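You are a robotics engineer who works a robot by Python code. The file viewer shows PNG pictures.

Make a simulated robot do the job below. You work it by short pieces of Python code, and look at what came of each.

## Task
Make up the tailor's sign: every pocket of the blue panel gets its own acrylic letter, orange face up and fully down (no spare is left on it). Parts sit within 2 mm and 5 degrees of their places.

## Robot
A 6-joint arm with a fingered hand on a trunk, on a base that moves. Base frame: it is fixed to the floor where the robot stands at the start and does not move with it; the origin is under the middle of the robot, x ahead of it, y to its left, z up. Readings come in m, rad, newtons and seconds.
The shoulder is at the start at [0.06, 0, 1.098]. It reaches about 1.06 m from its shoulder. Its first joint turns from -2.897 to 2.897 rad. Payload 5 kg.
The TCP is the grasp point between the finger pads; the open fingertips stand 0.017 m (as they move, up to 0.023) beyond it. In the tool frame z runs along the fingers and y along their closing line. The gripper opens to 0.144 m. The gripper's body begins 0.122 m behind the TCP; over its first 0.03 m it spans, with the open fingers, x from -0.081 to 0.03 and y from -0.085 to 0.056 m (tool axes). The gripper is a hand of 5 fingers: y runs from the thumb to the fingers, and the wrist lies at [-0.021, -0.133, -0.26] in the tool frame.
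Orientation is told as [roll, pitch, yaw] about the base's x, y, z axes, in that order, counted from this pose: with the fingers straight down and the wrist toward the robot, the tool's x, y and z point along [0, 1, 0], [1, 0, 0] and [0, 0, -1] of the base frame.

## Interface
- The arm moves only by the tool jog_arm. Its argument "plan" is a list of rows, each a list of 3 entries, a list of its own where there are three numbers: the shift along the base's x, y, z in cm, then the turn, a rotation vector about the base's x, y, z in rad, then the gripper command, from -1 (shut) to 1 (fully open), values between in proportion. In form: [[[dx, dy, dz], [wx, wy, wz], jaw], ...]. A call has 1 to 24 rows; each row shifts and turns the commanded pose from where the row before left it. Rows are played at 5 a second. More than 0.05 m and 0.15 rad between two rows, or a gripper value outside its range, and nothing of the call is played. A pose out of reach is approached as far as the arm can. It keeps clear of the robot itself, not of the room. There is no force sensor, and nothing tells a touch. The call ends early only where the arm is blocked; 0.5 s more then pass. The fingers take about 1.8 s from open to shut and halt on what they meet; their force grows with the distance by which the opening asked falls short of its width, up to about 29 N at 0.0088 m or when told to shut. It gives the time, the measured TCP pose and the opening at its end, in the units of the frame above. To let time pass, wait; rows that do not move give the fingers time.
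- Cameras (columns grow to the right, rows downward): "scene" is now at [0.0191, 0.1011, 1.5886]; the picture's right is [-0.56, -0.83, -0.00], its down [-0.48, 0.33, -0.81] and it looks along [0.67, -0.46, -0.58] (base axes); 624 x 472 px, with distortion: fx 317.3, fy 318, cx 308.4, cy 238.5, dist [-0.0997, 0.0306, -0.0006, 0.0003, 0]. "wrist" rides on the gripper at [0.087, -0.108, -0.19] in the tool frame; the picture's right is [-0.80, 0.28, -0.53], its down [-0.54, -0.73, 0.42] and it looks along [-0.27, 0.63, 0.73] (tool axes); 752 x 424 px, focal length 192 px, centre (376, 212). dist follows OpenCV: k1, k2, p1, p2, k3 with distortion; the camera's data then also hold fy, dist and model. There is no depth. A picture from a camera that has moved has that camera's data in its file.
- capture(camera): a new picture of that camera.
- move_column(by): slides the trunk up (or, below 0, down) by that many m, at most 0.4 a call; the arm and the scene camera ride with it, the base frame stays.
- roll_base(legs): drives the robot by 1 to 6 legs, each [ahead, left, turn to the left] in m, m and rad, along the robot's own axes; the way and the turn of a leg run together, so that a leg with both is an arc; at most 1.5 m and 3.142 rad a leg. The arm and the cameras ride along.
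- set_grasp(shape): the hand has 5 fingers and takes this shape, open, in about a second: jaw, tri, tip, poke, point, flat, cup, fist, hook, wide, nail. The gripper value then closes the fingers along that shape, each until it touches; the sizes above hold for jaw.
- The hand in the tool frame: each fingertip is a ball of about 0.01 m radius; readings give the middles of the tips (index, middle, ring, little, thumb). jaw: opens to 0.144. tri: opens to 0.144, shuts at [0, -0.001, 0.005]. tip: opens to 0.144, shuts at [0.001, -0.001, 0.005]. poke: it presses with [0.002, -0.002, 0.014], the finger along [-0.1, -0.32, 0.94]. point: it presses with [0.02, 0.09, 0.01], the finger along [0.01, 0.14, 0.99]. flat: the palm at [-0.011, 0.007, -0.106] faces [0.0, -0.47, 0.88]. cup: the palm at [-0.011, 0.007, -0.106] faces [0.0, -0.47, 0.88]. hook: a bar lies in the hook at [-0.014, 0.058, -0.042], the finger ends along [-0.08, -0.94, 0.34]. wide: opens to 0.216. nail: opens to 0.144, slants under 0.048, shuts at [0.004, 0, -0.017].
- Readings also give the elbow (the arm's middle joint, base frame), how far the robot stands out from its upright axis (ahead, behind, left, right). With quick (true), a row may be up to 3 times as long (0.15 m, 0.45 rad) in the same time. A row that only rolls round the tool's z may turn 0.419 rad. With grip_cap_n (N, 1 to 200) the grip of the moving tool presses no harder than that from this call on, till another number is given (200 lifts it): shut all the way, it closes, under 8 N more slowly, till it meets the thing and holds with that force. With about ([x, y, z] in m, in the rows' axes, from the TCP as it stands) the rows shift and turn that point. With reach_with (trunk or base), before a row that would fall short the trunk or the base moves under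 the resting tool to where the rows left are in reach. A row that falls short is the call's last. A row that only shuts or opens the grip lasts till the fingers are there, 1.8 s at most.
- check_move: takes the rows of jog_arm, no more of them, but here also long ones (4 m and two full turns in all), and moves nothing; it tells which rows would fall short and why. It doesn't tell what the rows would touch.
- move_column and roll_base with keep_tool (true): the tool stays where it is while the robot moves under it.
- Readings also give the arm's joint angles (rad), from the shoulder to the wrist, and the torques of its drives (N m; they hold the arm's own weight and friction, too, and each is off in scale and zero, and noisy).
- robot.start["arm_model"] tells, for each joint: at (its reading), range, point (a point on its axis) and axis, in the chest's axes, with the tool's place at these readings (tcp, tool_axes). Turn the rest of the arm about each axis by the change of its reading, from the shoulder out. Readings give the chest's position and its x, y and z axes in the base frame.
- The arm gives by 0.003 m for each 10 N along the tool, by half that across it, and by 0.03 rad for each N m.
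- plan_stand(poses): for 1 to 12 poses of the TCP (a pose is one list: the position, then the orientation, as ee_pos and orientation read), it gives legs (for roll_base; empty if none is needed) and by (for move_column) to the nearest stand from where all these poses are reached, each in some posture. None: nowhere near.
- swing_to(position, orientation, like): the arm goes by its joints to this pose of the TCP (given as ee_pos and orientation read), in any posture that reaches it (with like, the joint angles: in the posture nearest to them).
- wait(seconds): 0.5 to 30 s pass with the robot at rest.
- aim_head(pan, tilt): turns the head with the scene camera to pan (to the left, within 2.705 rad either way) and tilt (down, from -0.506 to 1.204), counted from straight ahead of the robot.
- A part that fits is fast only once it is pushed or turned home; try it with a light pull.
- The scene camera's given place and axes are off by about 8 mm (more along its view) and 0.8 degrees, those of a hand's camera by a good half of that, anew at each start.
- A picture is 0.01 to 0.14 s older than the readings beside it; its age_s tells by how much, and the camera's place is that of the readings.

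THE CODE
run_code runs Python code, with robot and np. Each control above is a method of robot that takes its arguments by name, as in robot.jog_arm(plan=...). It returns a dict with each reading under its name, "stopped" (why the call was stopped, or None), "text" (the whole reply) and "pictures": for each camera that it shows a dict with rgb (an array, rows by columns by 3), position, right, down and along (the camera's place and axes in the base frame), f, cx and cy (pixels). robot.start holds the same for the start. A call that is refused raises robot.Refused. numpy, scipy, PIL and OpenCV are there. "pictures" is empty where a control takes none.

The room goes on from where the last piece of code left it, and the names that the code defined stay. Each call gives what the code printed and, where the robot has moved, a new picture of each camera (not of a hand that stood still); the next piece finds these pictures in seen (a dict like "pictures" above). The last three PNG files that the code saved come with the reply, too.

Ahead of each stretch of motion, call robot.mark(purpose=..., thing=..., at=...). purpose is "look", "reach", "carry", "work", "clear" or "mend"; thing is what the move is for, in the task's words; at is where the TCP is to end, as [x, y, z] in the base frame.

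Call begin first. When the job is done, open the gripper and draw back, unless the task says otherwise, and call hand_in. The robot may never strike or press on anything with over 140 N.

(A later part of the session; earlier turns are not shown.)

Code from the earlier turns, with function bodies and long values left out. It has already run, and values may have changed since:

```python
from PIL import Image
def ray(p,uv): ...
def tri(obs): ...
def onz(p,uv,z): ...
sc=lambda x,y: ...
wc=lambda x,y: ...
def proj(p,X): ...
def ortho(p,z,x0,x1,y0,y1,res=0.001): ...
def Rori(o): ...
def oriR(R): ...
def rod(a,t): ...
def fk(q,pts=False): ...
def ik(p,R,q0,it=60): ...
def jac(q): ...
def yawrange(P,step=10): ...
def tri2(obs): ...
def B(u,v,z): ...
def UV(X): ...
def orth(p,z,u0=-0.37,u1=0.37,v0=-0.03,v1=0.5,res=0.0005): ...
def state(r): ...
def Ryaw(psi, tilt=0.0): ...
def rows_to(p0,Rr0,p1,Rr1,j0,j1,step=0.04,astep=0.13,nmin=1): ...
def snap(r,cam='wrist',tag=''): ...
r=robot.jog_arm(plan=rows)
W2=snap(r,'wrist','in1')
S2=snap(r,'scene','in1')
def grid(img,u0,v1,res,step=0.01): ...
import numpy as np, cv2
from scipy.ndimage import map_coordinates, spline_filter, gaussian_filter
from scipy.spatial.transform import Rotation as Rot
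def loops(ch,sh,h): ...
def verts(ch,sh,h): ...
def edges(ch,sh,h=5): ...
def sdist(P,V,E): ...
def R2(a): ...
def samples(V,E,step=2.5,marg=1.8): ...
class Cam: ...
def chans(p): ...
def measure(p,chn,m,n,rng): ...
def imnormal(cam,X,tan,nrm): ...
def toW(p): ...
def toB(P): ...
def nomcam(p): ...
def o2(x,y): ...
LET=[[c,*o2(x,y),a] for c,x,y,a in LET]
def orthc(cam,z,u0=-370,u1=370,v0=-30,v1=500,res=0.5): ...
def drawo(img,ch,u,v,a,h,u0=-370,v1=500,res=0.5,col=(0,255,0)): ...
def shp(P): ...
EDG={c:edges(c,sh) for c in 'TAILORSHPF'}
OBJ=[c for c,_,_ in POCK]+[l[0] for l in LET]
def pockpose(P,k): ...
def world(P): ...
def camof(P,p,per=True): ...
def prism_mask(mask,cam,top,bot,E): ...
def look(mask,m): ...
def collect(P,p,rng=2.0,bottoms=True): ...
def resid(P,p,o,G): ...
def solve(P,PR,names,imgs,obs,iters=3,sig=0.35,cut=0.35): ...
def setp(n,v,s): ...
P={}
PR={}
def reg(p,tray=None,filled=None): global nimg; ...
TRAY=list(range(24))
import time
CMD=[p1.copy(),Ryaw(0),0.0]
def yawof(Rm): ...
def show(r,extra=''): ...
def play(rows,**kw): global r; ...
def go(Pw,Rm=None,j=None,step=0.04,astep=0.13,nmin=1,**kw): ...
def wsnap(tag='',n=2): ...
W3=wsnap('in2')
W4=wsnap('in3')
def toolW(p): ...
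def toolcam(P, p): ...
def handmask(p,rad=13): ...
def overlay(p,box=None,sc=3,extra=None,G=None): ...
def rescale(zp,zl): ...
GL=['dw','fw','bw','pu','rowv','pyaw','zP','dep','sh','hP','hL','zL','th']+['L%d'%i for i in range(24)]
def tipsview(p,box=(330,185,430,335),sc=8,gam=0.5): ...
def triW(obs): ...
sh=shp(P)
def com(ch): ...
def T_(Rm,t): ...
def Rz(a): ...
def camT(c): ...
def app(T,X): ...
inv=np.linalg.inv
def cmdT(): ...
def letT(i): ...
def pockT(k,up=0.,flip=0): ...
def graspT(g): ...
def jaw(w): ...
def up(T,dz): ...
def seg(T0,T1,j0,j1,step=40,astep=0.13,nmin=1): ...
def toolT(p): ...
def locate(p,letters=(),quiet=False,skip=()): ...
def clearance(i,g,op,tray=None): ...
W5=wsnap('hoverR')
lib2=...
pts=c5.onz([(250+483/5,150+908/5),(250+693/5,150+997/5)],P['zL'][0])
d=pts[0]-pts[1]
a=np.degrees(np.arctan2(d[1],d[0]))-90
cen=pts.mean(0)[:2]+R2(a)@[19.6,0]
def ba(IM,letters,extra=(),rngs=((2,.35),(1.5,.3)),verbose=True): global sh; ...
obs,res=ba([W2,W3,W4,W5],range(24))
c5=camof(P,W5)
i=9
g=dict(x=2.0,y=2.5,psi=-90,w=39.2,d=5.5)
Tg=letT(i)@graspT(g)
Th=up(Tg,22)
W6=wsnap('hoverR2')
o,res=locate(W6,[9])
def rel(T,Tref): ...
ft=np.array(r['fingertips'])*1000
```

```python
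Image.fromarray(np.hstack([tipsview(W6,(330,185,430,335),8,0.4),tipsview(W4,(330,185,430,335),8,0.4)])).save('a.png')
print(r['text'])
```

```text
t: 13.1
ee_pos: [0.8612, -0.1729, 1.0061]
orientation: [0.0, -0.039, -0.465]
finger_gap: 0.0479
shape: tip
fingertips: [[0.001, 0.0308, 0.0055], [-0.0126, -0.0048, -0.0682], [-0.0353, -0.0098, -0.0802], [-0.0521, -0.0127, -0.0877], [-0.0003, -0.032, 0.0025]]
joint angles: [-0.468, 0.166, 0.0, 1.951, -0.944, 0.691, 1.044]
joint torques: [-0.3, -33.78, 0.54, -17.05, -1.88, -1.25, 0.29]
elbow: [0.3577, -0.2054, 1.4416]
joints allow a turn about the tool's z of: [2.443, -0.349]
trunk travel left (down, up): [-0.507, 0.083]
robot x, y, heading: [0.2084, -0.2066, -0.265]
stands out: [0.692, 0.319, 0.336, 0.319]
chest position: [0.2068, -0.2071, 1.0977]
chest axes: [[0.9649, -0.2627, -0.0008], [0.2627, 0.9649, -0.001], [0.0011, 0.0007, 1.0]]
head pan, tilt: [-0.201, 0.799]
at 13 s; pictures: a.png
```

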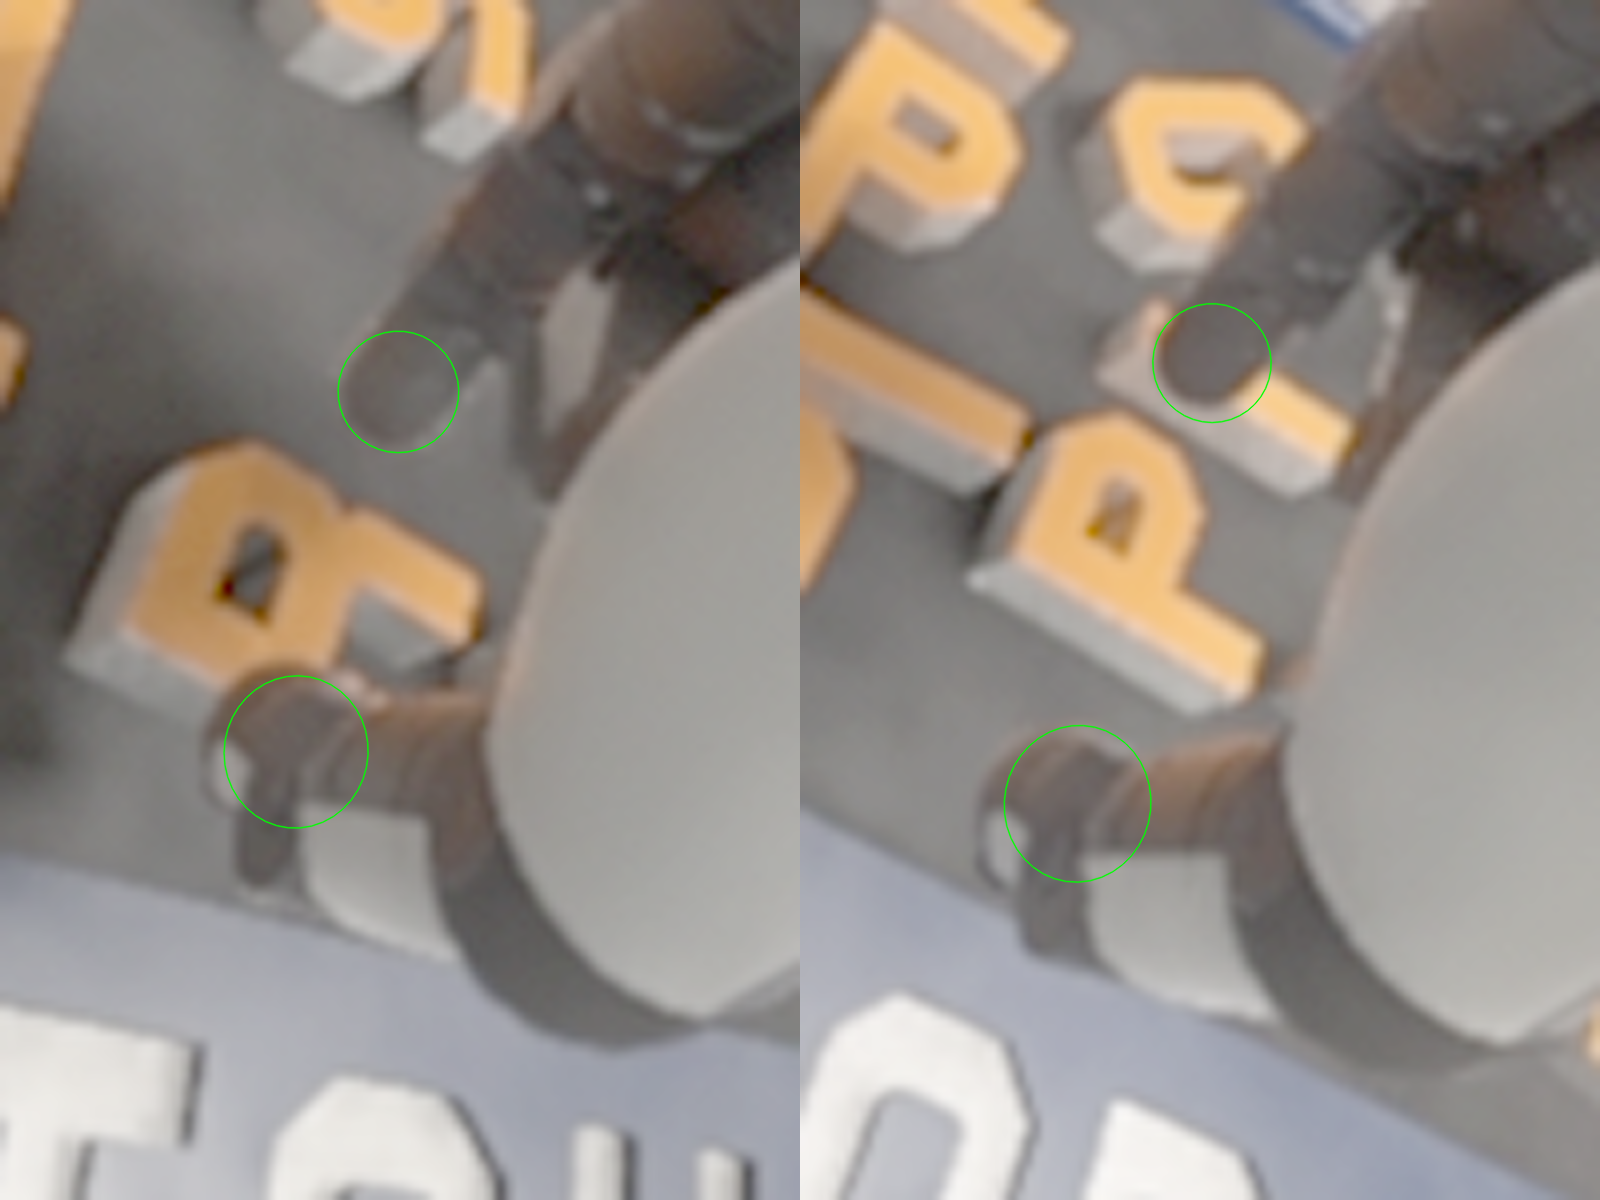

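```python
T=cmdT();T[:3,3]+=letT(9)[:3,:3]@np.array([-1.3,-3.0,0])+[0,0,-22.3]
play(seg(cmdT(),T,CMD[2],CMD[2],step=11));W7=wsnap('aroundR');o,res=locate(W7,[9])
print(rel(toolT(W7),cmdT()));ft=np.array(r['fingertips'])*1000
print('tips in letter frame',app(inv(letT(9))@toolT(W7),ft[[0,4]]))
assert np.abs(P['L9']-[-203,225.5,78]).max()<3
play([[[0,0,0],[0,0,0],-1]],grip_cap_n=10);W8=wsnap('gripR');o,res=locate(W8,[9])
print(rel(toolT(W8),cmdT()));ft=np.array(r['fingertips'])*1000
print('tips in letter frame',app(inv(letT(9))@toolT(W8),ft[[0,4]]))
Image.fromarray(np.hstack([tipsview(W7,(330,185,430,335),8,0.5),tipsview(W8,(330,185,430,335),8,0.5)])).save('a.png')
```

```text
t 14.2 tcp [-203.8  225.8  983. ] yaw -11.5 err mm [-1.  -0.4  0.3] mrad [-6.  0. -1.] gap 48.5 idx [ 0.  34.1  4.6] thb [ -0.5 -34.6   4.1] stop None 
loc i7 n 411 351 med 0.115 [-0.54  0.31 -0.43  1.55  0.58 -0.13] [(9, array([-202.88,  225.68,   78.04]))]
(array([-0.93, -0.84, -0.03]), array([-6.3, -0.7,  0.5]))
tips in letter frame [[ 33.8208   1.0239  -4.3901]
 [-34.8512  -0.1041  -6.1432]]
t 15.3 tcp [-203.7  225.6  983. ] yaw -11.5 err mm [-1.  -0.6  0.3] mrad [-6.  0. -1.] gap 38.4 idx [-0.4 29.4  4.3] thb [  0.  -26.5   4.2] stop None 
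loc i8 n 414 342 med 0.116 [-0.46  0.37 -0.48  1.71  0.34  0.04] [(9, array([-203.32,  224.4 ,   79.14]))]
(array([-0.86, -1.16,  0.08]), array([-6. , -0.9,  0.7]))
tips in letter frame [[ 30.1649  -0.297   -4.1298]
 [-25.7009   0.6622  -5.8819]]
at 15 s; pictures: scene, wrist, a.png
```

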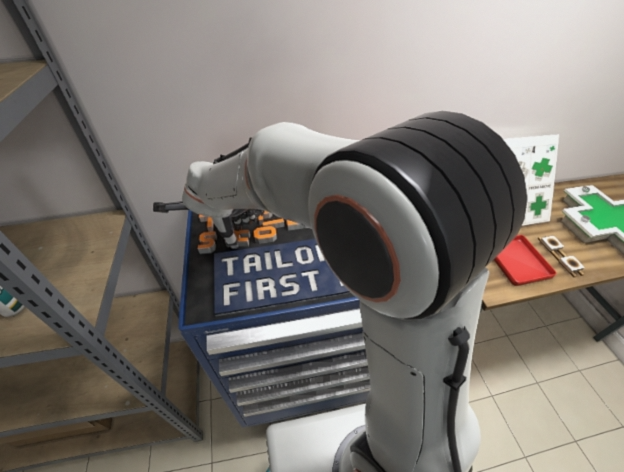

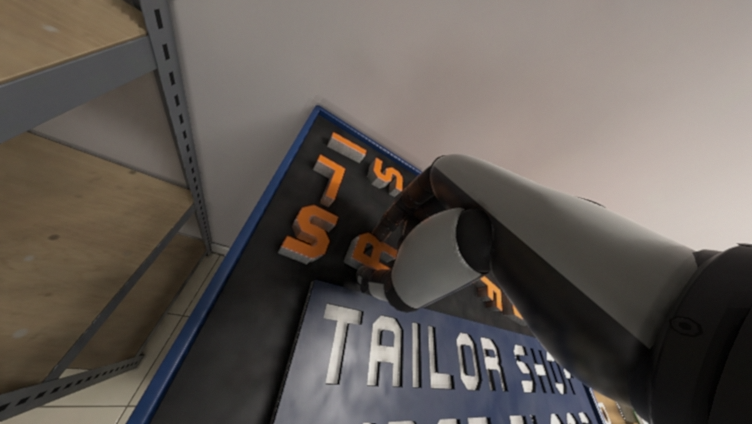

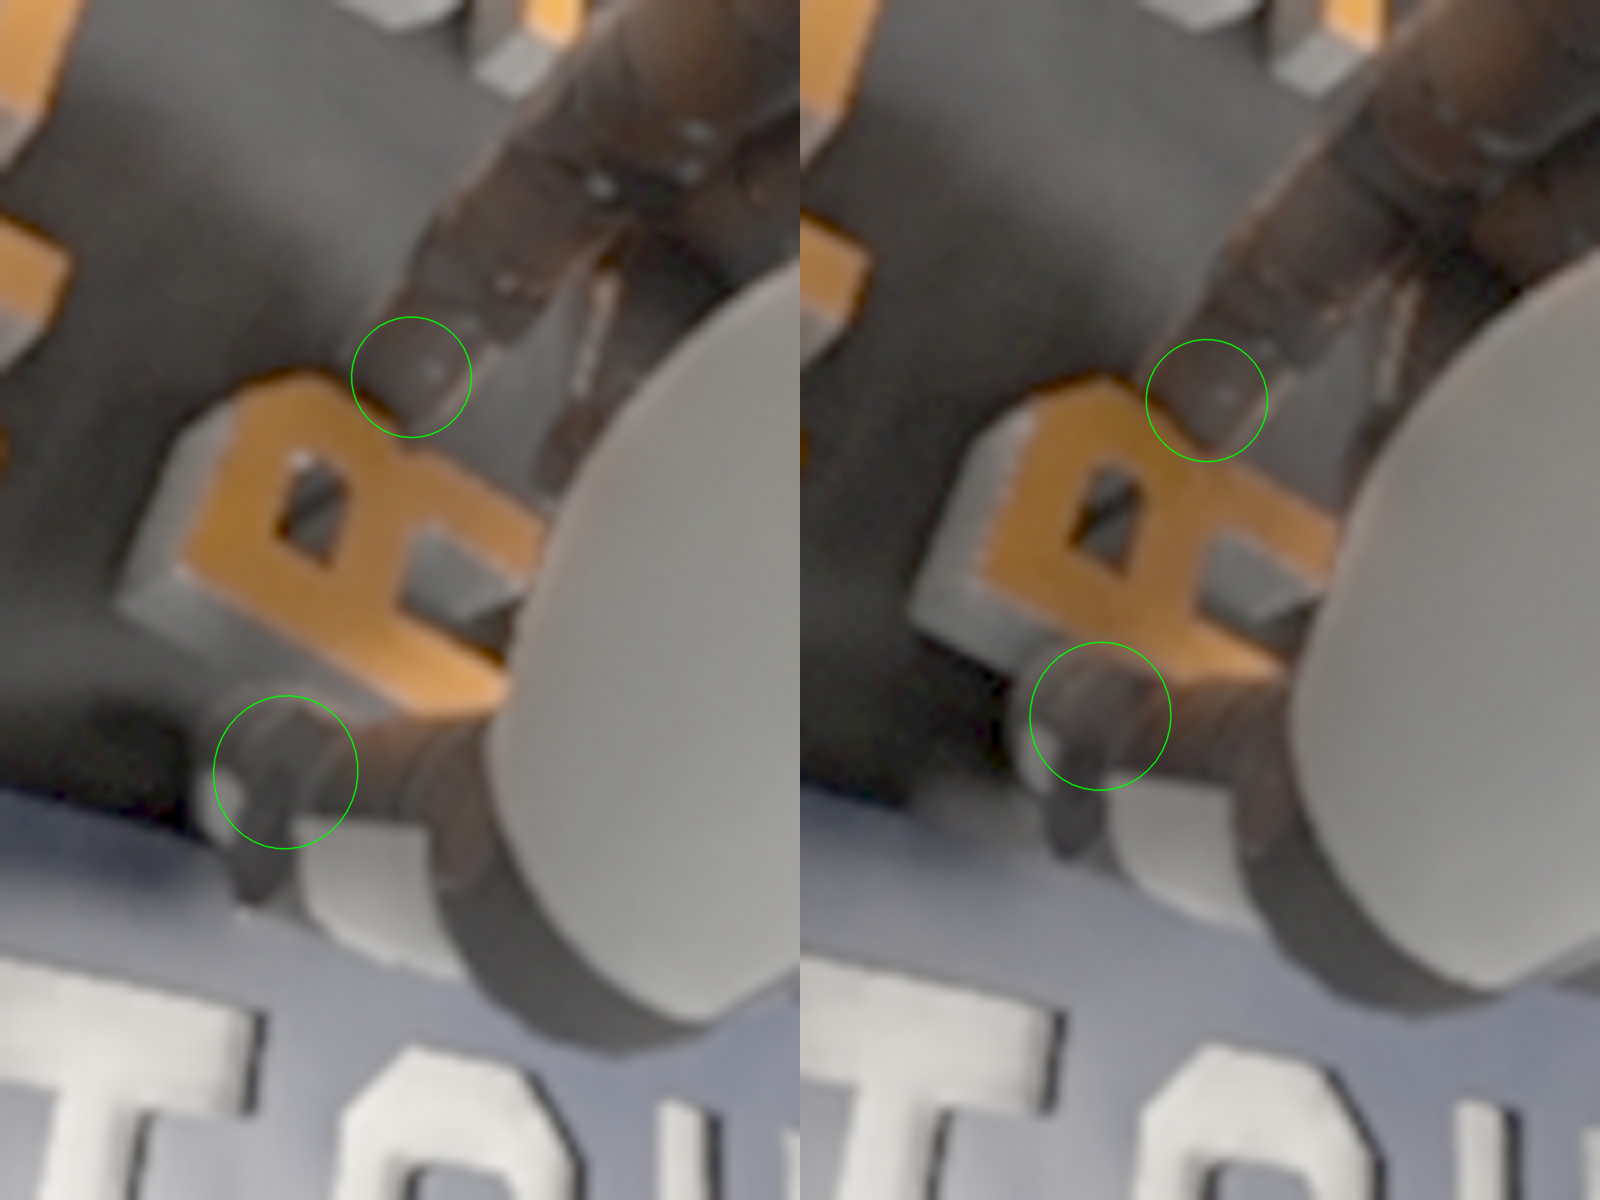

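```python
lib4=r'''
def thumbmask(p):
    m=np.zeros((424,752),np.uint8)
    cv2.fillPoly(m,[np.array([(430,212),(412,225),(400,240),(393,255),(388.5,272),(389,295),(400,325),(470,325),(470,200)]).round().astype(np.int32)],1)
    c=toolcam(P,p);ft=np.array(p['rd']['fingertips'])*1000
    q=c(ft[4])[0]+[-1,0];rr=13*192/((ft[4]-c.C)@c.R[2]);a=np.linspace(0,6.28,20)
    pts=np.vstack([q+rr*np.c_[np.cos(a),np.sin(a)],[(395,q[1]-7),(402,322)]]);cv2.fillConvexPoly(m,cv2.convexHull(pts.round().astype(np.int32)),1)
    return m
def pert(H,d,piv):
    Rm=Rot.from_rotvec(np.array(d[3:])*1e-3).as_matrix();return H@T_(Rm,np.array(d[:3])+piv-Rm@piv)
def fitheld(p,ch,H0,sig,bottoms=False,piv=np.array([0,0,-5.]),rngs=(3,2,1.5),quiet=False,usemask=True):
    """H: letter (top face centre) in the camera frame"""
    cam=Cam(np.zeros(3),np.eye(3),p,1+P['fw'][0]);V=verts(ch,sh,P['hL'][0]);E=EDG[ch];i,j,f=samples(V,E,1.5,1.8)
    X=np.c_[V[i]*(1-f[:,None])+V[j]*f[:,None],0*f];tan=np.c_[V[j]-V[i],0*f];tan/=np.linalg.norm(tan,axis=1,keepdims=True);nr=np.c_[tan[:,1],-tan[:,0],0*f]
    tm=thumbmask(p) if usemask else np.zeros((424,752),np.uint8);d=np.zeros(6);sig=np.array(sig,float)
    for rng in rngs:
        H=pert(H0,d,piv);Rm=H[:3,:3];C=inv(H)[:3,3]
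        m,n,sc_=imnormal(cam,app(H,X),tan@Rm.T,nr@Rm.T);off,g,vi,vo,ok=measure(p,'C',m,n,rng)
        ok&=~look(tm,m)&(vi>35)&(vi-vo>0.45*vi)&(g>0.18*vi)
        face=((X-C)*nr).sum(1)<0
        XX=X[ok];M=(m+n*off[:,None])[ok];N=n[ok];bb=P['bw'][2+face[ok]];w=np.ones(ok.sum())
        if bottoms:
            th=P['th'][0];Xb=X-[0,0,th];rr=Xb-C;ok=(rr*nr).sum(1)/-rr[:,2]*th<-5
            for e in (.25,.5,.75,1.): ok&=sdist(Xb[:,:2]+rr[:,:2]/rr[:,2:3]*th*e,V,E)>1.0
            m,n,sc_=imnormal(cam,app(H,Xb),tan@Rm.T,nr@Rm.T);off,g,vi,vo,o2_=measure(p,'Y',m,n,rng)
            ok&=o2_&~look(tm,m)&(vi-vo>12)&(vo<80)
            XX=np.vstack([XX,Xb[ok]]);M=np.vstack([M,(m+n*off[:,None])[ok]]);N=np.vstack([N,n[ok]]);bb=np.r_[bb,np.full(ok.sum(),P['bw'][4])];w=np.r_[w,np.full(ok.sum(),.6)]
        def res(x): return ((cam(app(pert(H0,x[:6],piv),XX))-M)*N).sum(1)+bb+x[6]
        x=np.r_[d,0];sg=np.r_[sig,0.2]
        for it in range(5):
            r0=res(x);J=np.array([(res(x+1e-3*np.eye(7)[k])-r0)/1e-3 for k in range(7)]).T
            ww=w/0.3/np.sqrt(1+(r0/(0.25 if rng<2.5 else .6))**2);A=J*ww[:,None];Hs=A.T@A+np.diag(1/sg**2)
            x=x-np.linalg.solve(Hs,A.T@(ww*r0)+x/sg**2)
        d=x[:6]
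    info=dict(d=d,sd=np.sqrt(np.diag(inv(Hs)))[:6],n=len(M),med=np.median(np.abs(res(x))),M=M,bias=x[6])
    if not quiet: print('held',ch,'n',info['n'],'med %.3f'%info['med'],'d',d.round(2),'sd',info['sd'].round(2),'b %.2f'%x[6])
    return pert(H0,d,piv),info
def heldlines(p,ch,H):
    T=camT(camof(P,p))@H;V=verts(ch,sh,P['hL'][0])
    return [(app(T,np.c_[V,np.zeros(len(V))]),EDG[ch],(0,255,255)),(app(T,np.c_[V,np.full(len(V),-P['th'][0])]),EDG[ch],(255,0,255))]
def heldmask(p,ch,H):
    cam=Cam(np.zeros(3),np.eye(3),p,1+P['fw'][0]);V=verts(ch,sh,7.5);m=handmask(p,15)
    prism_mask(m,cam,app(H,np.c_[V,np.full(len(V),1)]),app(H,np.c_[V,np.full(len(V),-P['th'][0]-1)]),EDG[ch]);p['mask']=m
'''
open('lib4.py','w').write(lib4);exec(lib4)
H0=inv(camT(camof(P,W8)))@letT(9)
Ha,inf=fitheld(W8,'R',H0,[2,2,.1,2,2,50])
Hb,inf=fitheld(W8,'R',Ha,[2,2,2,50,50,50],True)
Hc,inf=fitheld(W8,'R',Ha,[2,2,2,50,50,50],False)
robot.mark(purpose='carry',thing='letter R',at=toB(pockT(5)[:3,3]).tolist())
TRAY.remove(9)
play(seg(cmdT(),up(cmdT(),30),-1,-1,step=15));W9=wsnap('liftR');heldmask(W9,'R',Ha);locate(W9)
H1,inf=fitheld(W9,'R',Ha,[2,2,2,50,50,50],True)
H2,inf=fitheld(W9,'R',Ha,[2,2,2,50,50,50],False)
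Image.fromarray(np.hstack([overlay(W8,(330,205,420,305),8,heldlines(W8,'R',Ha)),overlay(W9,(330,205,420,305),8,heldlines(W9,'R',H1))])).save('a.png')
```

```text
held R n 94 med 0.137 d [-0.    0.01 -0.02  0.7   0.4   6.26] sd [0.09 0.09 0.1  1.97 1.95 4.13] b -0.23
held R n 129 med 0.137 d [-0.08  0.67  0.04 40.72 12.76 27.03] sd [0.46 0.32 0.75 7.61 7.74 5.33] b -0.14
held R n 97 med 0.115 d [ 0.29  0.45 -0.51 42.46  6.59 25.66] sd [ 0.6   0.44  0.94  9.47 10.26  6.19] b -0.14
t 16.4 tcp [-203.5  225.9 1013.8] yaw -11.5 err mm [-0.8 -0.4  1.1] mrad [-6.  0. -1.] gap 39.4 idx [ 0.9 27.9  4.5] thb [  0.  -26.5   4.2] stop None 
loc i9 n 518 360 med 0.123 [-0.8   0.28 -0.75  2.68  0.77 -0.15] []
held R n 130 med 0.147 d [ 0.23  1.31  0.25 41.1  13.82 48.49] sd [0.49 0.35 0.79 7.71 7.99 5.14] b -0.29
held R n 98 med 0.084 d [ 1.53  0.25 -1.65 25.51 -7.01 36.22] sd [ 0.6   0.43  0.95  9.26 10.14  5.98] b -0.33
at 16 s; pictures: scene, wrist, a.png
```

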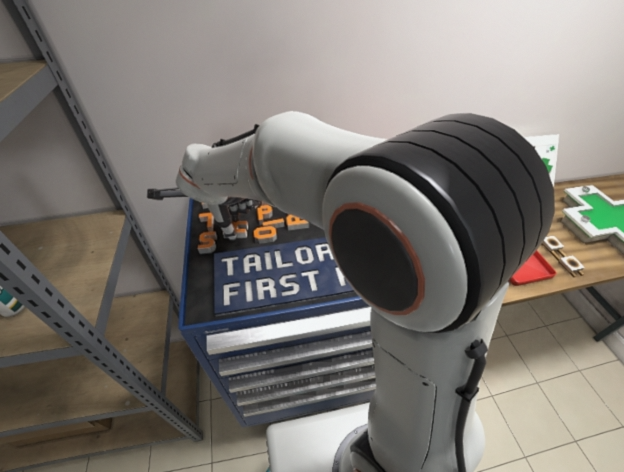

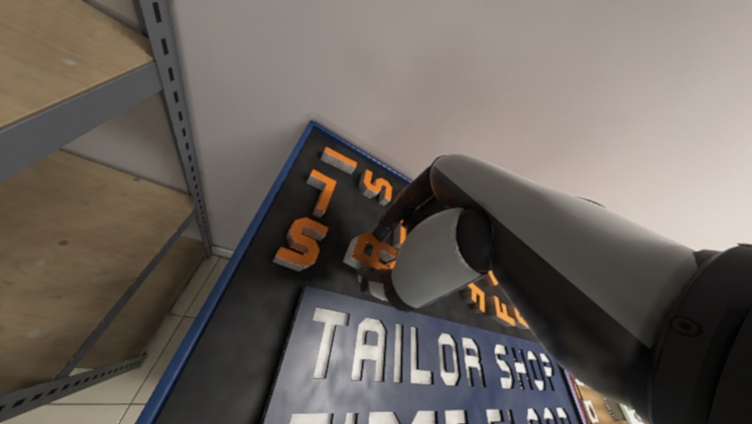

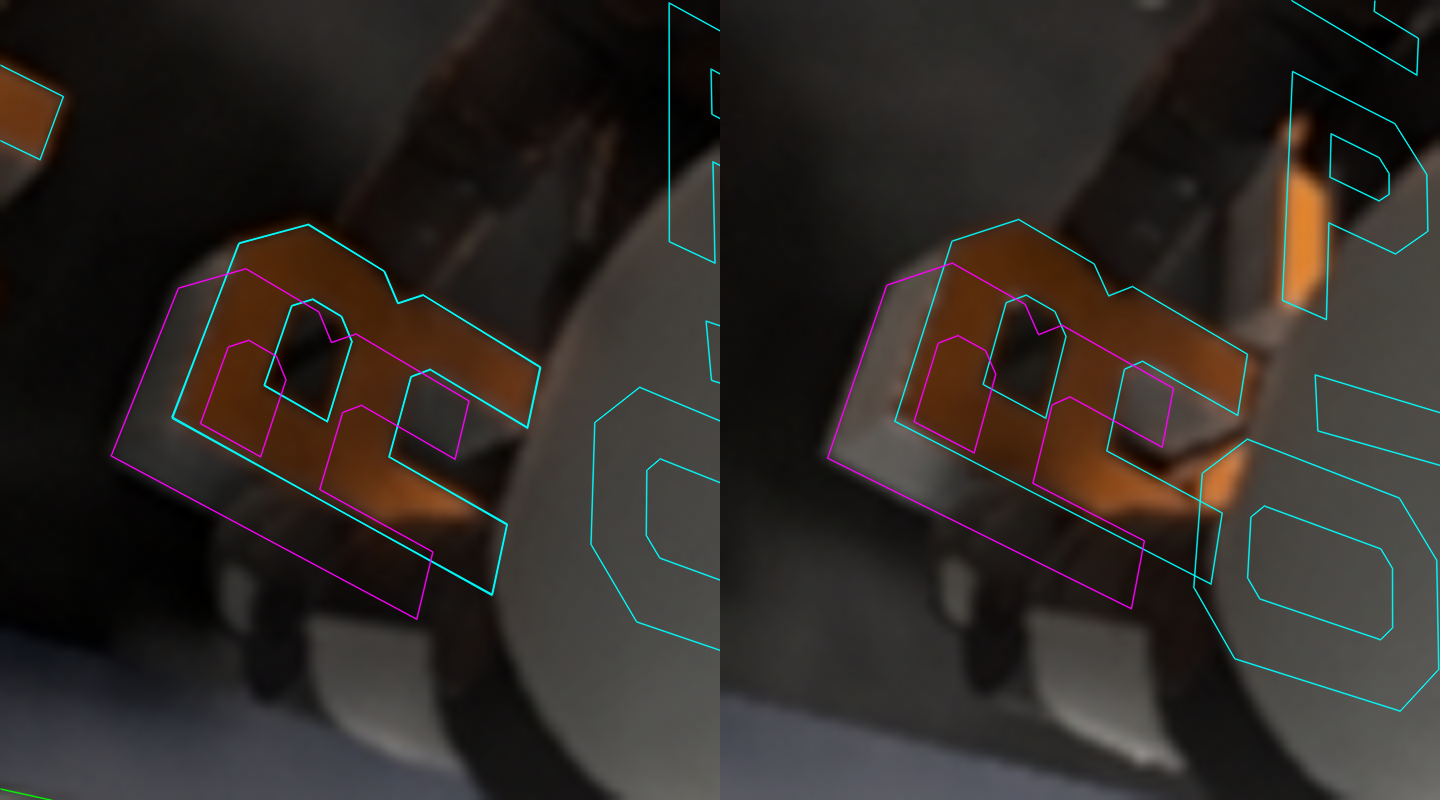

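```python
L9g=P['L9'].copy()
locate(W7,[9]);H=inv(camT(camof(P,W7)))@letT(9)
fitheld(W7,'R',H,[2,2,2,50,50,50],True);fitheld(W7,'R',H,[2,2,2,50,50,50],False)
for p,ls in ((W6,[9,16,8]),(W7,[16,8]),(W5,[16,8,9]),(W4,[16,17,8,10]),(W3,[17,19,20,16]),(W2,[20,21,22,13])):
    for i in ls:
        H=inv(camT(camof(P,p)))@letT(i);print(p['id'],i,end=' ')
        fitheld(p,LET[i][0],H,[2,2,2,50,50,50],False)
```

```text
loc i7 n 411 351 med 0.115 [-0.54  0.31 -0.43  1.55  0.58 -0.13] [(9, array([-202.88,  225.68,   78.04]))]
held R n 148 med 0.094 d [ 0.24  0.36 -0.38 33.79 -3.82 23.39] sd [0.43 0.28 0.68 6.97 6.05 4.81] b -0.09
held R n 116 med 0.093 d [ 0.36  0.34 -0.53 36.85 -6.6  23.72] sd [0.59 0.41 0.91 9.1  9.18 5.89] b -0.09
i6 9 held R n 101 med 0.108 d [ 0.68 -0.5  -1.17 -1.08  1.18 -0.73] sd [ 0.64  0.46  1.09  9.1  11.92  5.03] b -0.02
i6 16 held S n 120 med 0.087 d [ -0.02  -0.8    1.9  -18.39 -19.5  -11.  ] sd [0.12 0.36 0.74 7.73 9.55 3.41] b -0.09
i6 8 held L n 109 med 0.067 d [ 0.39  1.93  2.24 25.4  -6.24  0.55] sd [ 0.18  0.92  1.08  8.13 12.05  3.88] b 0.05
i7 16 held S n 125 med 0.106 d [ -0.    -0.74   1.44 -12.31 -15.15  -3.13] sd [0.1  0.34 0.63 6.72 8.36 3.35] b -0.11
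i7 8 held L n 109 med 0.045 d [  0.36   1.69   1.82  23.8  -11.17   0.4 ] sd [ 0.16  0.93  0.98  7.18 10.63  3.55] b 0.04
i5 16 held S n 132 med 0.099 d [ -0.54  -0.46   2.22 -26.85  15.39  -3.65] sd [ 0.16  0.09  0.51 10.71 11.89  3.05] b 0.14
i5 8 held L n 109 med 0.056 d [ 0.12  0.26  0.73  7.54 -3.68 -5.03] sd [ 0.27  0.51  1.01 11.84 14.28  4.59] b -0.01
i5 9 held R n 112 med 0.079 d [-0.16  0.81  0.84 14.55 -5.82  7.87] sd [ 0.21  0.54  0.88  9.01 12.94  2.61] b 0.38
i4 16 held S n 132 med 0.070 d [ -0.21   0.2   -0.59  -4.35 -15.63   1.9 ] sd [0.37 0.3  0.7  6.75 6.95 4.11] b -0.01
i4 17 held O n 118 med 0.074 d [-0.2   0.15  0.87  7.56 -1.06  6.58] sd [ 0.38  0.12  0.8  15.41 11.41  9.76] b 0.04
i4 8 held L n 109 med 0.047 d [ 0.01  0.15  0.04 -7.97  8.69 -0.51] sd [0.67 0.99 1.31 7.5  9.95 4.2 ] b -0.12
i4 10 held P n 120 med 0.071 d [ -0.05  -0.32   0.44 -18.33 -23.33  -0.76] sd [ 0.16  0.94  1.22  8.42 12.73  4.73] b 0.03
i3 17 held O n 136 med 0.076 d [ -0.46  -0.27   0.61 -11.44   0.52  -3.07] sd [0.61 0.47 0.89 7.04 7.   7.98] b -0.08
i3 19 held P n 121 med 0.052 d [ -0.96  -0.25   1.06 -13.71   3.86  -8.22] sd [ 0.84  0.25  1.07 11.09  8.58  7.69] b -0.05
i3 20 held F n 123 med 0.077 d [-0.48 -0.03 -0.75 -0.72  3.25 -1.67] sd [ 0.8   0.16  1.09 11.86 11.85  7.32] b 0.04
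i3 16 held S n 132 med 0.043 d [-0.45  0.24 -0.31 -0.17 -9.9  -4.79] sd [0.74 0.4  0.66 3.82 3.96 4.02] b -0.08
i1 20 held F n 119 med 0.094 d [ 0.47  0.66  0.71 12.29 26.48 -1.7 ] sd [0.87 0.93 1.24 7.01 9.77 5.55] b -0.02
i1 21 held F n 120 med 0.059 d [ -0.04  -0.16   0.15 -18.66  -8.57 -20.84] sd [ 0.99  0.4   1.25 10.91 10.32  7.36] b 0.11
i1 22 held O n 116 med 0.104 d [ -0.84  -0.45   1.13 -10.21  -3.94  -4.59] sd [ 0.92  0.15  1.06 12.64  8.55 15.07] b 0.14
i1 13 held R n 137 med 0.086 d [ -0.66  -0.17   0.69 -23.95   8.01 -31.03] sd [1.23 0.47 1.15 9.12 7.46 9.79] b -0.01
at 16 s; pictures: none, as the robot has not moved
```

```python
def crop(p,cx,cy,w,h,sc,gam=1.,near=True):
    im=(255*(p['rgb'][cy-h//2:cy+h//2,cx-w//2:cx+w//2]/255.)**gam).astype(np.uint8)
    return cv2.resize(im,None,fx=sc,fy=sc,interpolation=cv2.INTER_NEAREST if near else cv2.INTER_CUBIC)
def ycc(im):
    f=im.astype(float);Y=f@[.299,.587,.114];C=f[...,0]-f[...,2]
    return np.hstack([im,np.repeat(np.clip(Y*1.4,0,255)[...,None],3,2).astype(np.uint8),np.repeat(np.clip(C*1.3,0,255)[...,None],3,2).astype(np.uint8)])
Image.fromarray(np.vstack([ycc(crop(W4,203,182,84,60,6)),ycc(crop(W5,370,322,84,60,6)),ycc(crop(W7,370,252,84,60,6))])).save('a.png')
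im=crop(W3,110,72,110,56,14);Image.fromarray(im).save('b.png')
```

```text
at 16 s; pictures: a.png, b.png
```

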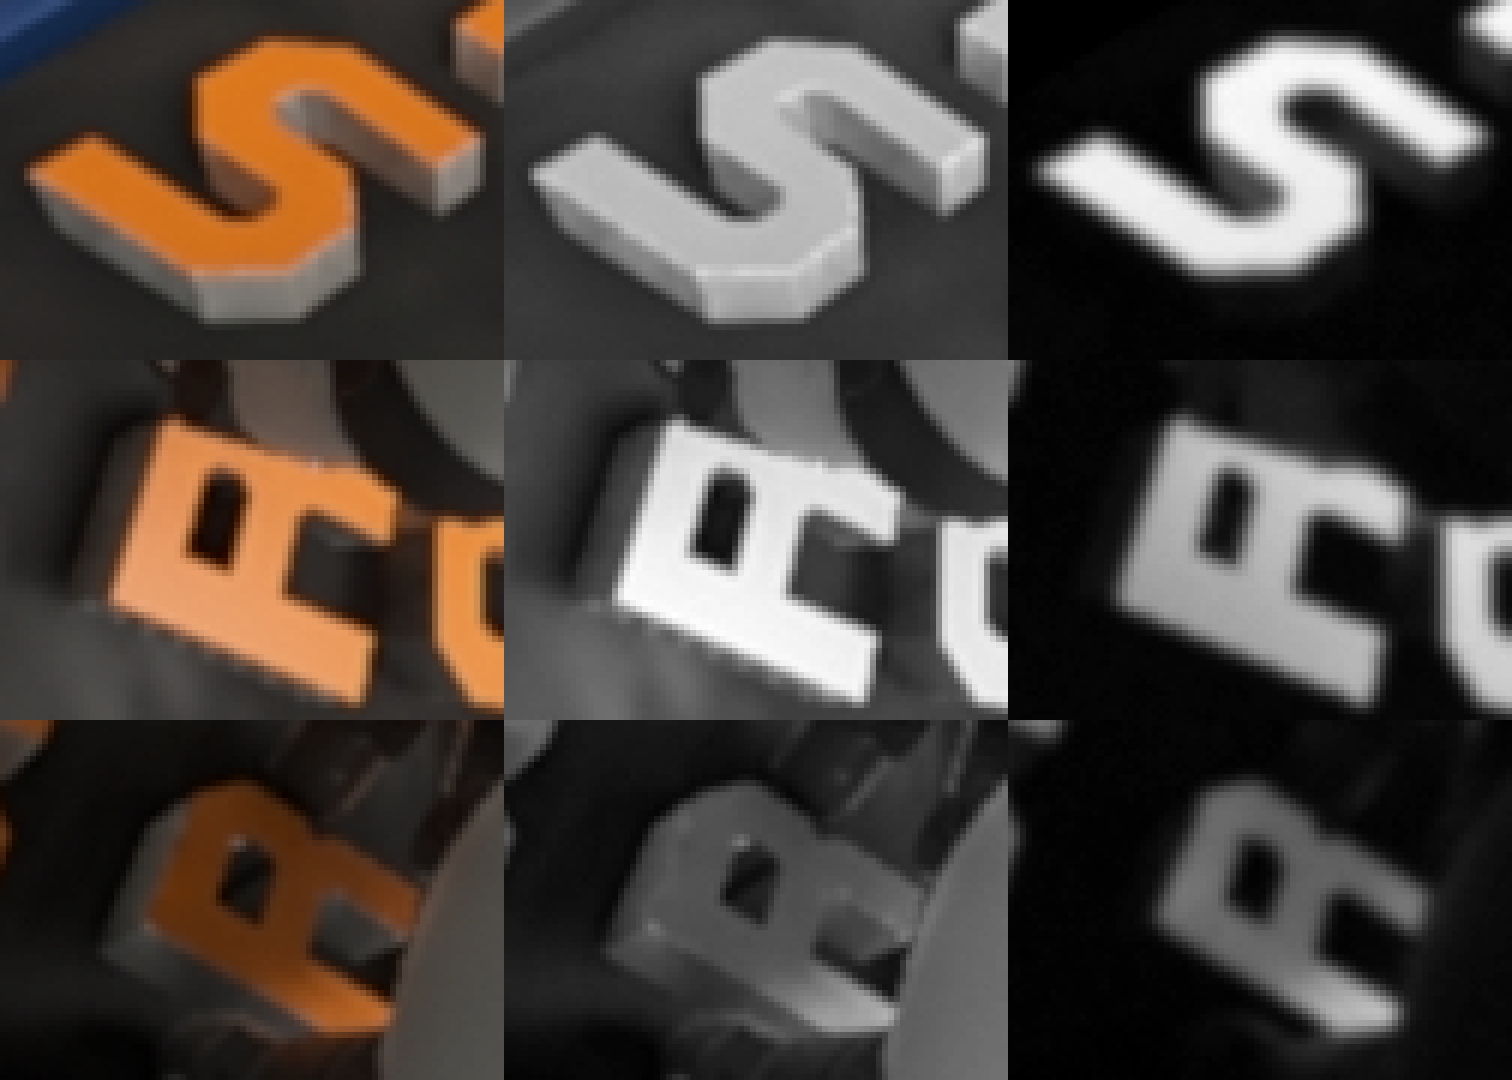

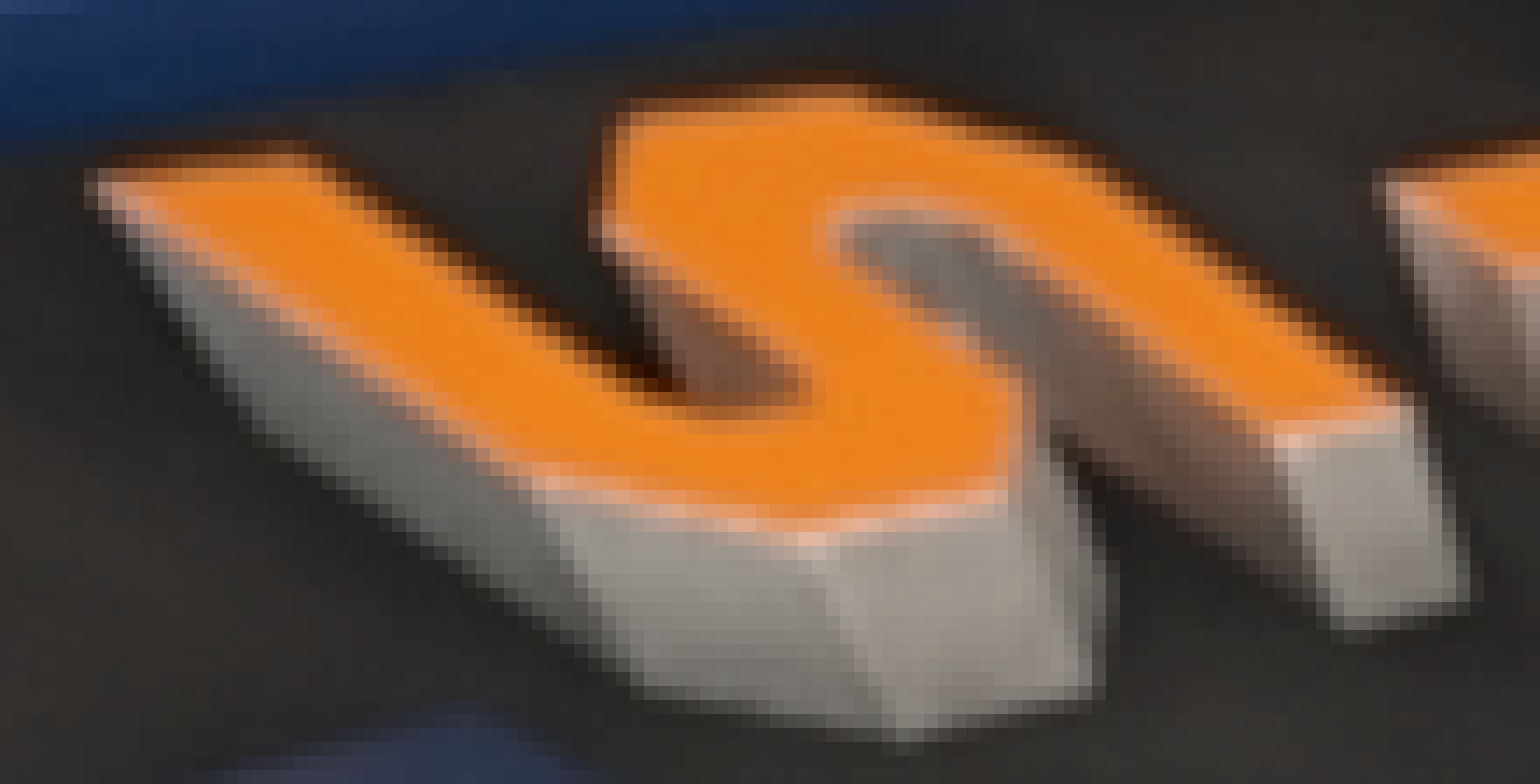

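```python
lib5=r'''
EB={}
def feats(p,M,n,flag,sc_,kind):
    ch=chans(p);t=np.c_[-n[:,1],n[:,0]];ss=np.array([-3,-2,-1,0,1,2,3.])
    def pr(im):
        v=0
        for k in (-.8,0,.8):
            Q=M[:,None,:]+ss[None,:,None]*n[:,None,:]+k*t[:,None,:]
            v=v+map_coordinates(im,[Q[...,1],Q[...,0]],order=3,prefilter=False,mode='nearest')/3
        return v
    Y=np.maximum(pr(ch['Y']),0);C=pr(ch['C']);flag=flag.astype(float)
    if kind=='C':
        a=np.maximum(C[:,1],25)[:,None];y=(Y[:,1]+10)[:,None];lr=np.log((Y[:,5]+10)/y[:,0])
        F=np.c_[np.clip(C[:,[0,2,3,4,5,6]]/a,-.5,1.6),np.clip(Y[:,[0,2,3,4,5,6]]/y,0,2.2),lr,lr**2,y[:,0]/150,(y[:,0]/150)**2,np.clip(a[:,0]/y[:,0],0,2)]
    else:
        y=(Y[:,1]+5)[:,None];lr=np.log((Y[:,5]+5)/y[:,0])
        F=np.c_[np.clip(Y[:,[0,2,3,4,5,6]]/y,0,1.6),lr,lr**2,y[:,0]/150,(y[:,0]/150)**2]
    rad=((M-[376,212])*n).sum(1)/300
    F=np.c_[np.ones(len(M)),F,sc_]
    return np.c_[F,F*flag[:,None],n,rad]
def ebias(p,M,n,flag,sc_,kind):
    F=feats(p,M,n,flag,sc_,kind)
    return (F@EB[kind] if (kind in EB and p['cam']=='wrist') else np.zeros(len(M))),F
_collect0=collect0
def collect(P,p,rng=2.0,bottoms=True):
    o=_collect0(P,p,rng,bottoms);G=world(P);cam=camof(P,p)
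    X=G[o['i']]*(1-o['f'][:,None])+G[o['j']]*o['f'][:,None];tan=G[o['j']]-G[o['i']];tan/=np.linalg.norm(tan,axis=1,keepdims=True)
    _,_,sc_=imnormal(cam,X,tan,np.c_[tan[:,1],-tan[:,0],0*tan[:,0]]);o['b']=np.zeros(len(X));o['F']={}
    for kind,ts in (('P',(0,1)),('C',(2,3)),('B',(4,))):
        q=np.isin(o['ty'],ts)
        if q.any(): o['b'][q],F=ebias(p,o['m'][q],o['n'][q],o['ty'][q]%2,sc_[q],kind);o['F'][kind]=(q,F)
    o['m']=o['m']-o['b'][:,None]*o['n'];return o
def learn(IM,obs,res,lam=0.3):
    for kind in 'PCB':
        F=[];y=[];w=[]
        for p,o,rr in zip(IM,obs,res):
            if kind not in o['F']: continue
            q,f=o['F'][kind];F.append(f);y.append(-(rr[q]-P['bw'][o['ty'][q]]-o['b'][q]));w.append(o['w'][q]/o['w'][q].max())
        F=np.vstack(F);y=np.concatenate(y);w0=np.concatenate(w)**2;w=w0.copy()
        for _ in range(5):
            A=F*w[:,None];c=np.linalg.solve(A.T@A+lam*np.eye(F.shape[1]),A.T@(w*y));e=y-F@c;w=w0/np.sqrt(1+(e/.25)**2)
        print(kind,len(y),'mad before %.3f after %.3f'%(np.median(np.abs(y-np.median(y))),np.median(np.abs(e))));EB[kind]=c
    P['bw'][:]=0;PR['bw']=(np.zeros(5),np.full(5,.01))
'''
exec(lib2);collect0=collect;exec(lib5);open('lib5.py','w').write(lib5)
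lib4=lib4.replace("XX=X[ok];M=(m+n*off[:,None])[ok];N=n[ok];bb=P['bw'][2+face[ok]]","XX=X[ok];M=(m+n*off[:,None])[ok];N=n[ok];bb=P['bw'][2+face[ok]]+ebias(p,M,N,face[ok],sc_[ok],'C')[0]")
lib4=lib4.replace("bb=np.r_[bb,np.full(ok.sum(),P['bw'][4])]","bb=np.r_[bb,P['bw'][4]+(ebias(p,(m+n*off[:,None])[ok],n[ok],0*f[ok],sc_[ok],'B')[0] if ok.any() else [])]")
exec(lib4);open('lib4.py','w').write(lib4)
W8['tray'].remove(9);heldmask(W8,'R',Ha)
IM=[W2,W3,W4,W5,W6,W7,W9]
P['hL'][0]=5.6;PR['hL']=(np.array([5.6]),np.array([.01]))
t0=time.time()
for k in range(3):
    obs,res=ba(IM,range(24),rngs=((1.5,.25),),verbose=(k==2));learn(IM,obs,res);print(time.time()-t0)
```

```text
P 4794 mad before 0.093 after 0.067
C 4951 mad before 0.178 after 0.063
B 1212 mad before 0.117 after 0.057
2.6758623123168945
P 4754 mad before 0.094 after 0.063
C 4954 mad before 0.186 after 0.047
B 1214 mad before 0.118 after 0.051
4.621849536895752
[(2766, 0.048), (2557, 0.044), (1927, 0.052), (877, 0.061), (963, 0.066), (829, 0.066), (954, 0.074)]
dw [-0.6  -1.3  -1.   -6.55  4.26  2.35] [1.98 1.89 2.4  1.   0.93 1.07]
fw [0.0021] [0.]
bw [0. 0. 0. 0. 0.] [0.01 0.01 0.01 0.01 0.01]
rowv [132.16  52.04] [1.47 1.53]
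pyaw [-0.41] [0.07]
zP [978.03] [2.97]
dep [5.79] [0.05]
sh [13.98 22.42  6.16 12.41  6.92 -4.49] [0.02 0.03 0.03 0.04 0.11 0.05]
hP [6.26] [0.01]
hL [5.6] [0.01]
zL [984.58] [2.97]
th [19.61] [0.09]
i1 [ 0.44 -0.18 -0.16 -0.7  -0.94 -0.37] [0.31 0.3  0.27 0.76 0.78 0.71]
i3 [-0.5  -0.35 -0.02 -1.54 -1.07  0.2 ] [0.22 0.22 0.2  0.75 0.76 0.7 ]
i4 [ 0.29  0.14  0.11 -0.72  0.02  0.84] [0.23 0.23 0.2  0.79 0.77 0.71]
i5 [ 0.39 -0.02  0.72  0.19  1.99  0.29] [0.23 0.24 0.21 0.87 0.81 0.74]
i6 [-0.43  0.66 -0.56  0.31  0.58 -0.77] [0.22 0.22 0.19 0.82 0.83 0.73]
i7 [-0.04 -0.09  0.13  0.5   0.08 -0.02] [0.22 0.21 0.19 0.81 0.86 0.73]
i9 [-0.17 -0.18 -0.25  1.36 -0.28  0.04] [0.22 0.22 0.19 0.83 0.82 0.73]
P 4700 mad before 0.094 after 0.061
C 4955 mad before 0.188 after 0.047
B 1218 mad before 0.118 after 0.051
6.487530946731567
at 16 s; pictures: none, as the robot has not moved
```

```python
obs,res=ba(IM,range(24),rngs=((1.5,.25),))
def test(bt=False):
    D=[];D3=[]
    for p,ls in ((W7,[9,16,8]),(W6,[9,16,8]),(W9,[16,8]),(W5,[16,8,9]),(W4,[16,17,8,10]),(W3,[17,19,20,16]),(W2,[20,21,22,13])):
        for i in ls:
            H=inv(camT(camof(P,p)))@letT(i)
            _,a=fitheld(p,LET[i][0],H,[2,2,2,50,50,50],bt,quiet=True);_,b=fitheld(p,LET[i][0],H,[2,2,.01,.1,.1,50],bt,quiet=True)
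            D.append(a['d']);D3.append(b['d']);print(p['id'],i,a['d'].round(1),b['d'][[0,1,5]].round(2),round(a['med'],3))
    print('rms',np.sqrt(np.mean(np.array(D)**2,0)).round(2),np.sqrt(np.mean(np.array(D3)**2,0)).round(2))
test(False);test(True)
```

```text
[(2765, 0.046), (2555, 0.044), (1921, 0.051), (873, 0.059), (959, 0.065), (829, 0.066), (945, 0.073)]
dw [-0.64 -1.3  -1.01 -6.52  4.23  2.27] [1.98 1.89 2.4  1.   0.93 1.07]
fw [0.0023] [0.]
bw [0. 0. 0. 0. 0.] [0.01 0.01 0.01 0.01 0.01]
rowv [132.18  52.06] [1.47 1.53]
pyaw [-0.4] [0.07]
zP [978.03] [2.97]
dep [5.88] [0.05]
sh [13.99 22.42  6.16 12.41  6.92 -4.49] [0.02 0.03 0.03 0.04 0.11 0.05]
hP [6.27] [0.01]
hL [5.6] [0.01]
zL [984.53] [2.97]
th [19.61] [0.09]
i1 [ 0.44 -0.17 -0.15 -0.62 -0.85 -0.35] [0.31 0.3  0.27 0.76 0.78 0.71]
i3 [-0.51 -0.34 -0.02 -1.47 -1.    0.2 ] [0.22 0.22 0.2  0.75 0.76 0.7 ]
i4 [ 0.28  0.13  0.11 -0.7   0.04  0.84] [0.23 0.23 0.2  0.79 0.77 0.71]
i5 [ 0.39 -0.03  0.72  0.12  1.93  0.28] [0.23 0.24 0.21 0.87 0.81 0.74]
i6 [-0.42  0.67 -0.56  0.29  0.53 -0.76] [0.22 0.22 0.19 0.82 0.83 0.73]
i7 [-0.03 -0.09  0.13  0.47  0.03 -0.02] [0.22 0.21 0.19 0.81 0.86 0.73]
i9 [-0.17 -0.18 -0.25  1.31 -0.3   0.02] [0.22 0.22 0.19 0.83 0.82 0.73]
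i7 9 [ 0.   0.   0.  -0.1 -3.1 -0.1] [0.01 0.01 0.58] 0.04
i7 16 [-0.1 -0.2  0.4  0.4  2.6  0.2] [-0.04 -0.    0.84] 0.044
i7 8 [-0.1 -0.3 -0.2  1.9 -3.   1.6] [-0.03 -0.02  1.58] 0.047
i6 9 [-0.   0.1  0.1  3.2 -3.5  0.9] [0.02 0.01 0.66] 0.025
i6 16 [-0.   0.   0.1  1.1  4.5 -1.7] [-0.01  0.04 -2.01] 0.033
i6 8 [ 0.   0.2  0.3  4.8  1.4 -1.5] [ 0.01  0.02 -0.2 ] 0.043
i9 16 [ 0.  -0.   0.2 -0.  -0.7 -0.5] [0.05 0.04 0.15] 0.049
i9 8 [-0.1 -0.4 -0.4  2.8 -1.1 -4. ] [-0.06  0.01 -3.73] 0.039
i5 16 [-0.1 -0.   0.3 -1.3 17.3  1. ] [ 0.03 -0.01  0.98] 0.044
i5 8 [ 0.1  0.2  0.4 -2.3 -1.8  2.9] [ 0.04 -0.01  2.01] 0.034
i5 9 [-0.1  0.4  0.5 10.  -5.2  1.7] [-0.03 -0.02  0.62] 0.047
i4 16 [ 0.  -0.  -0.   0.2 -1.3  0.4] [ 0.01 -0.02  0.67] 0.03
i4 17 [  0.4  -0.   -0.7  12.6 -16.    7.3] [ 0.02  0.   -0.27] 0.03
i4 8 [-0.   0.1  0.  -2.1  1.4 -1.6] [ 0.01  0.02 -0.86] 0.027
i4 10 [ 0.   0.5 -0.7  1.8 -2.  -1.9] [-0.07 -0.   -1.32] 0.041
i3 17 [-0.  -0.1  0.1 -4.3 -2.5 -3.3] [ 0.   -0.02 -0.46] 0.027
i3 19 [  0.2   0.   -0.3 -12.4  -1.9  -8. ] [-0.03 -0.01 -0.77] 0.022
i3 20 [-0.2 -0.  -0.4 -4.7  2.4  3.2] [0.01 0.04 0.72] 0.023
i3 16 [ 0.1 -0.1  0.1  0.5 -1.3 -2.2] [-0.04 -0.01 -1.41] 0.028
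i1 20 [ 0.2  0.2  0.3  2.7 -1.8  0.4] [-0.04 -0.    1.32] 0.036
i1 21 [ 0.2  0.1 -0.3 -5.5  3.9 -4.3] [-0.01 -0.04 -0.91] 0.048
i1 22 [-0.1 -0.   0.1  6.3  1.1  0.1] [ 0.01 -0.03 -5.93] 0.056
i1 13 [-0.5  0.1  0.4 -6.8  8.2 -7.9] [ 0.03 -0.02 -2.73] 0.042
rms [0.17 0.19 0.33 5.26 5.75 3.41] [0.03 0.02 0.   0.   0.   1.85]
i7 9 [-0.2  0.2  0.3  3.   0.5  2.2] [0.01 0.02 1.08] 0.045
i7 16 [-0.1 -0.1  0.3  1.1  3.2  0.3] [-0.04 -0.    0.79] 0.049
i7 8 [-0.  -0.1 -0.1  2.3 -4.1  1.3] [-0.03 -0.    1.38] 0.046
i6 9 [-0.1  0.1  0.2  3.4 -3.9  1.4] [0.03 0.02 0.99] 0.033
i6 16 [-0.  -0.1  0.2 -0.4  3.3 -1.9] [-0.01  0.04 -1.91] 0.039
i6 8 [-0.  -0.1 -0.1  1.6  1.2 -0.7] [ 0.01  0.01 -0.23] 0.051
i9 16 [ 0.1 -0.   0.1  1.  -2.8 -1. ] [ 0.06  0.04 -0.01] 0.053
i9 8 [-0.1 -0.4 -0.5  0.8 -0.3 -3.7] [-0.06 -0.   -3.7 ] 0.045
i5 16 [-0.1 -0.   0.3 -1.3 16.1  1. ] [ 0.03 -0.01  0.99] 0.045
i5 8 [ 0.1  0.2  0.3 -2.5 -2.1  3. ] [ 0.04 -0.02  1.98] 0.037
i5 9 [-0.   0.2  0.3  7.3 -6.4  1.5] [-0.03 -0.01  0.54] 0.049
i4 16 [-0.1  0.  -0.1  0.6 -0.4  0.6] [-0.   -0.02  0.71] 0.035
i4 17 [ 0.1  0.  -0.2 15.7 -3.2  7.2] [ 0.01  0.01 -0.23] 0.038
i4 8 [ 0.1 -0.1 -0.2 -2.3 -1.2 -1.3] [ 0.02  0.01 -0.56] 0.032
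i4 10 [ 0.   0.6 -0.8  2.8 -2.2 -1.6] [-0.07  0.01 -1.06] 0.042
i3 17 [ 0.1  0.  -0.1 -3.1 -3.4 -2.3] [ 0.01 -0.01 -0.45] 0.032
i3 19 [  0.2   0.   -0.3 -12.6  -1.3  -8.1] [-0.03 -0.01 -0.62] 0.024
i3 20 [-0.2 -0.  -0.3 -5.4  0.6  2.9] [0.01 0.04 0.25] 0.031
i3 16 [-0.1  0.  -0.   0.3 -1.1 -1.8] [-0.04 -0.01 -1.51] 0.029
i1 20 [-0.   0.   0.   1.7  0.   0.8] [-0.04 -0.    1.42] 0.039
i1 21 [ 0.4  0.1 -0.5 -4.7 -1.  -3.6] [ 0.01 -0.03 -0.63] 0.057
i1 22 [ 0.1 -0.  -0.   6.7 -0.7  1.2] [ 0.02 -0.03 -4.94] 0.06
i1 13 [-0.4  0.1  0.4 -7.   8.1 -7.7] [ 0.01 -0.02 -1.9 ] 0.042
rms [0.16 0.18 0.31 5.38 4.5  3.32] [0.03 0.02 0.   0.   0.   1.65]
at 16 s; pictures: none, as the robot has not moved
```

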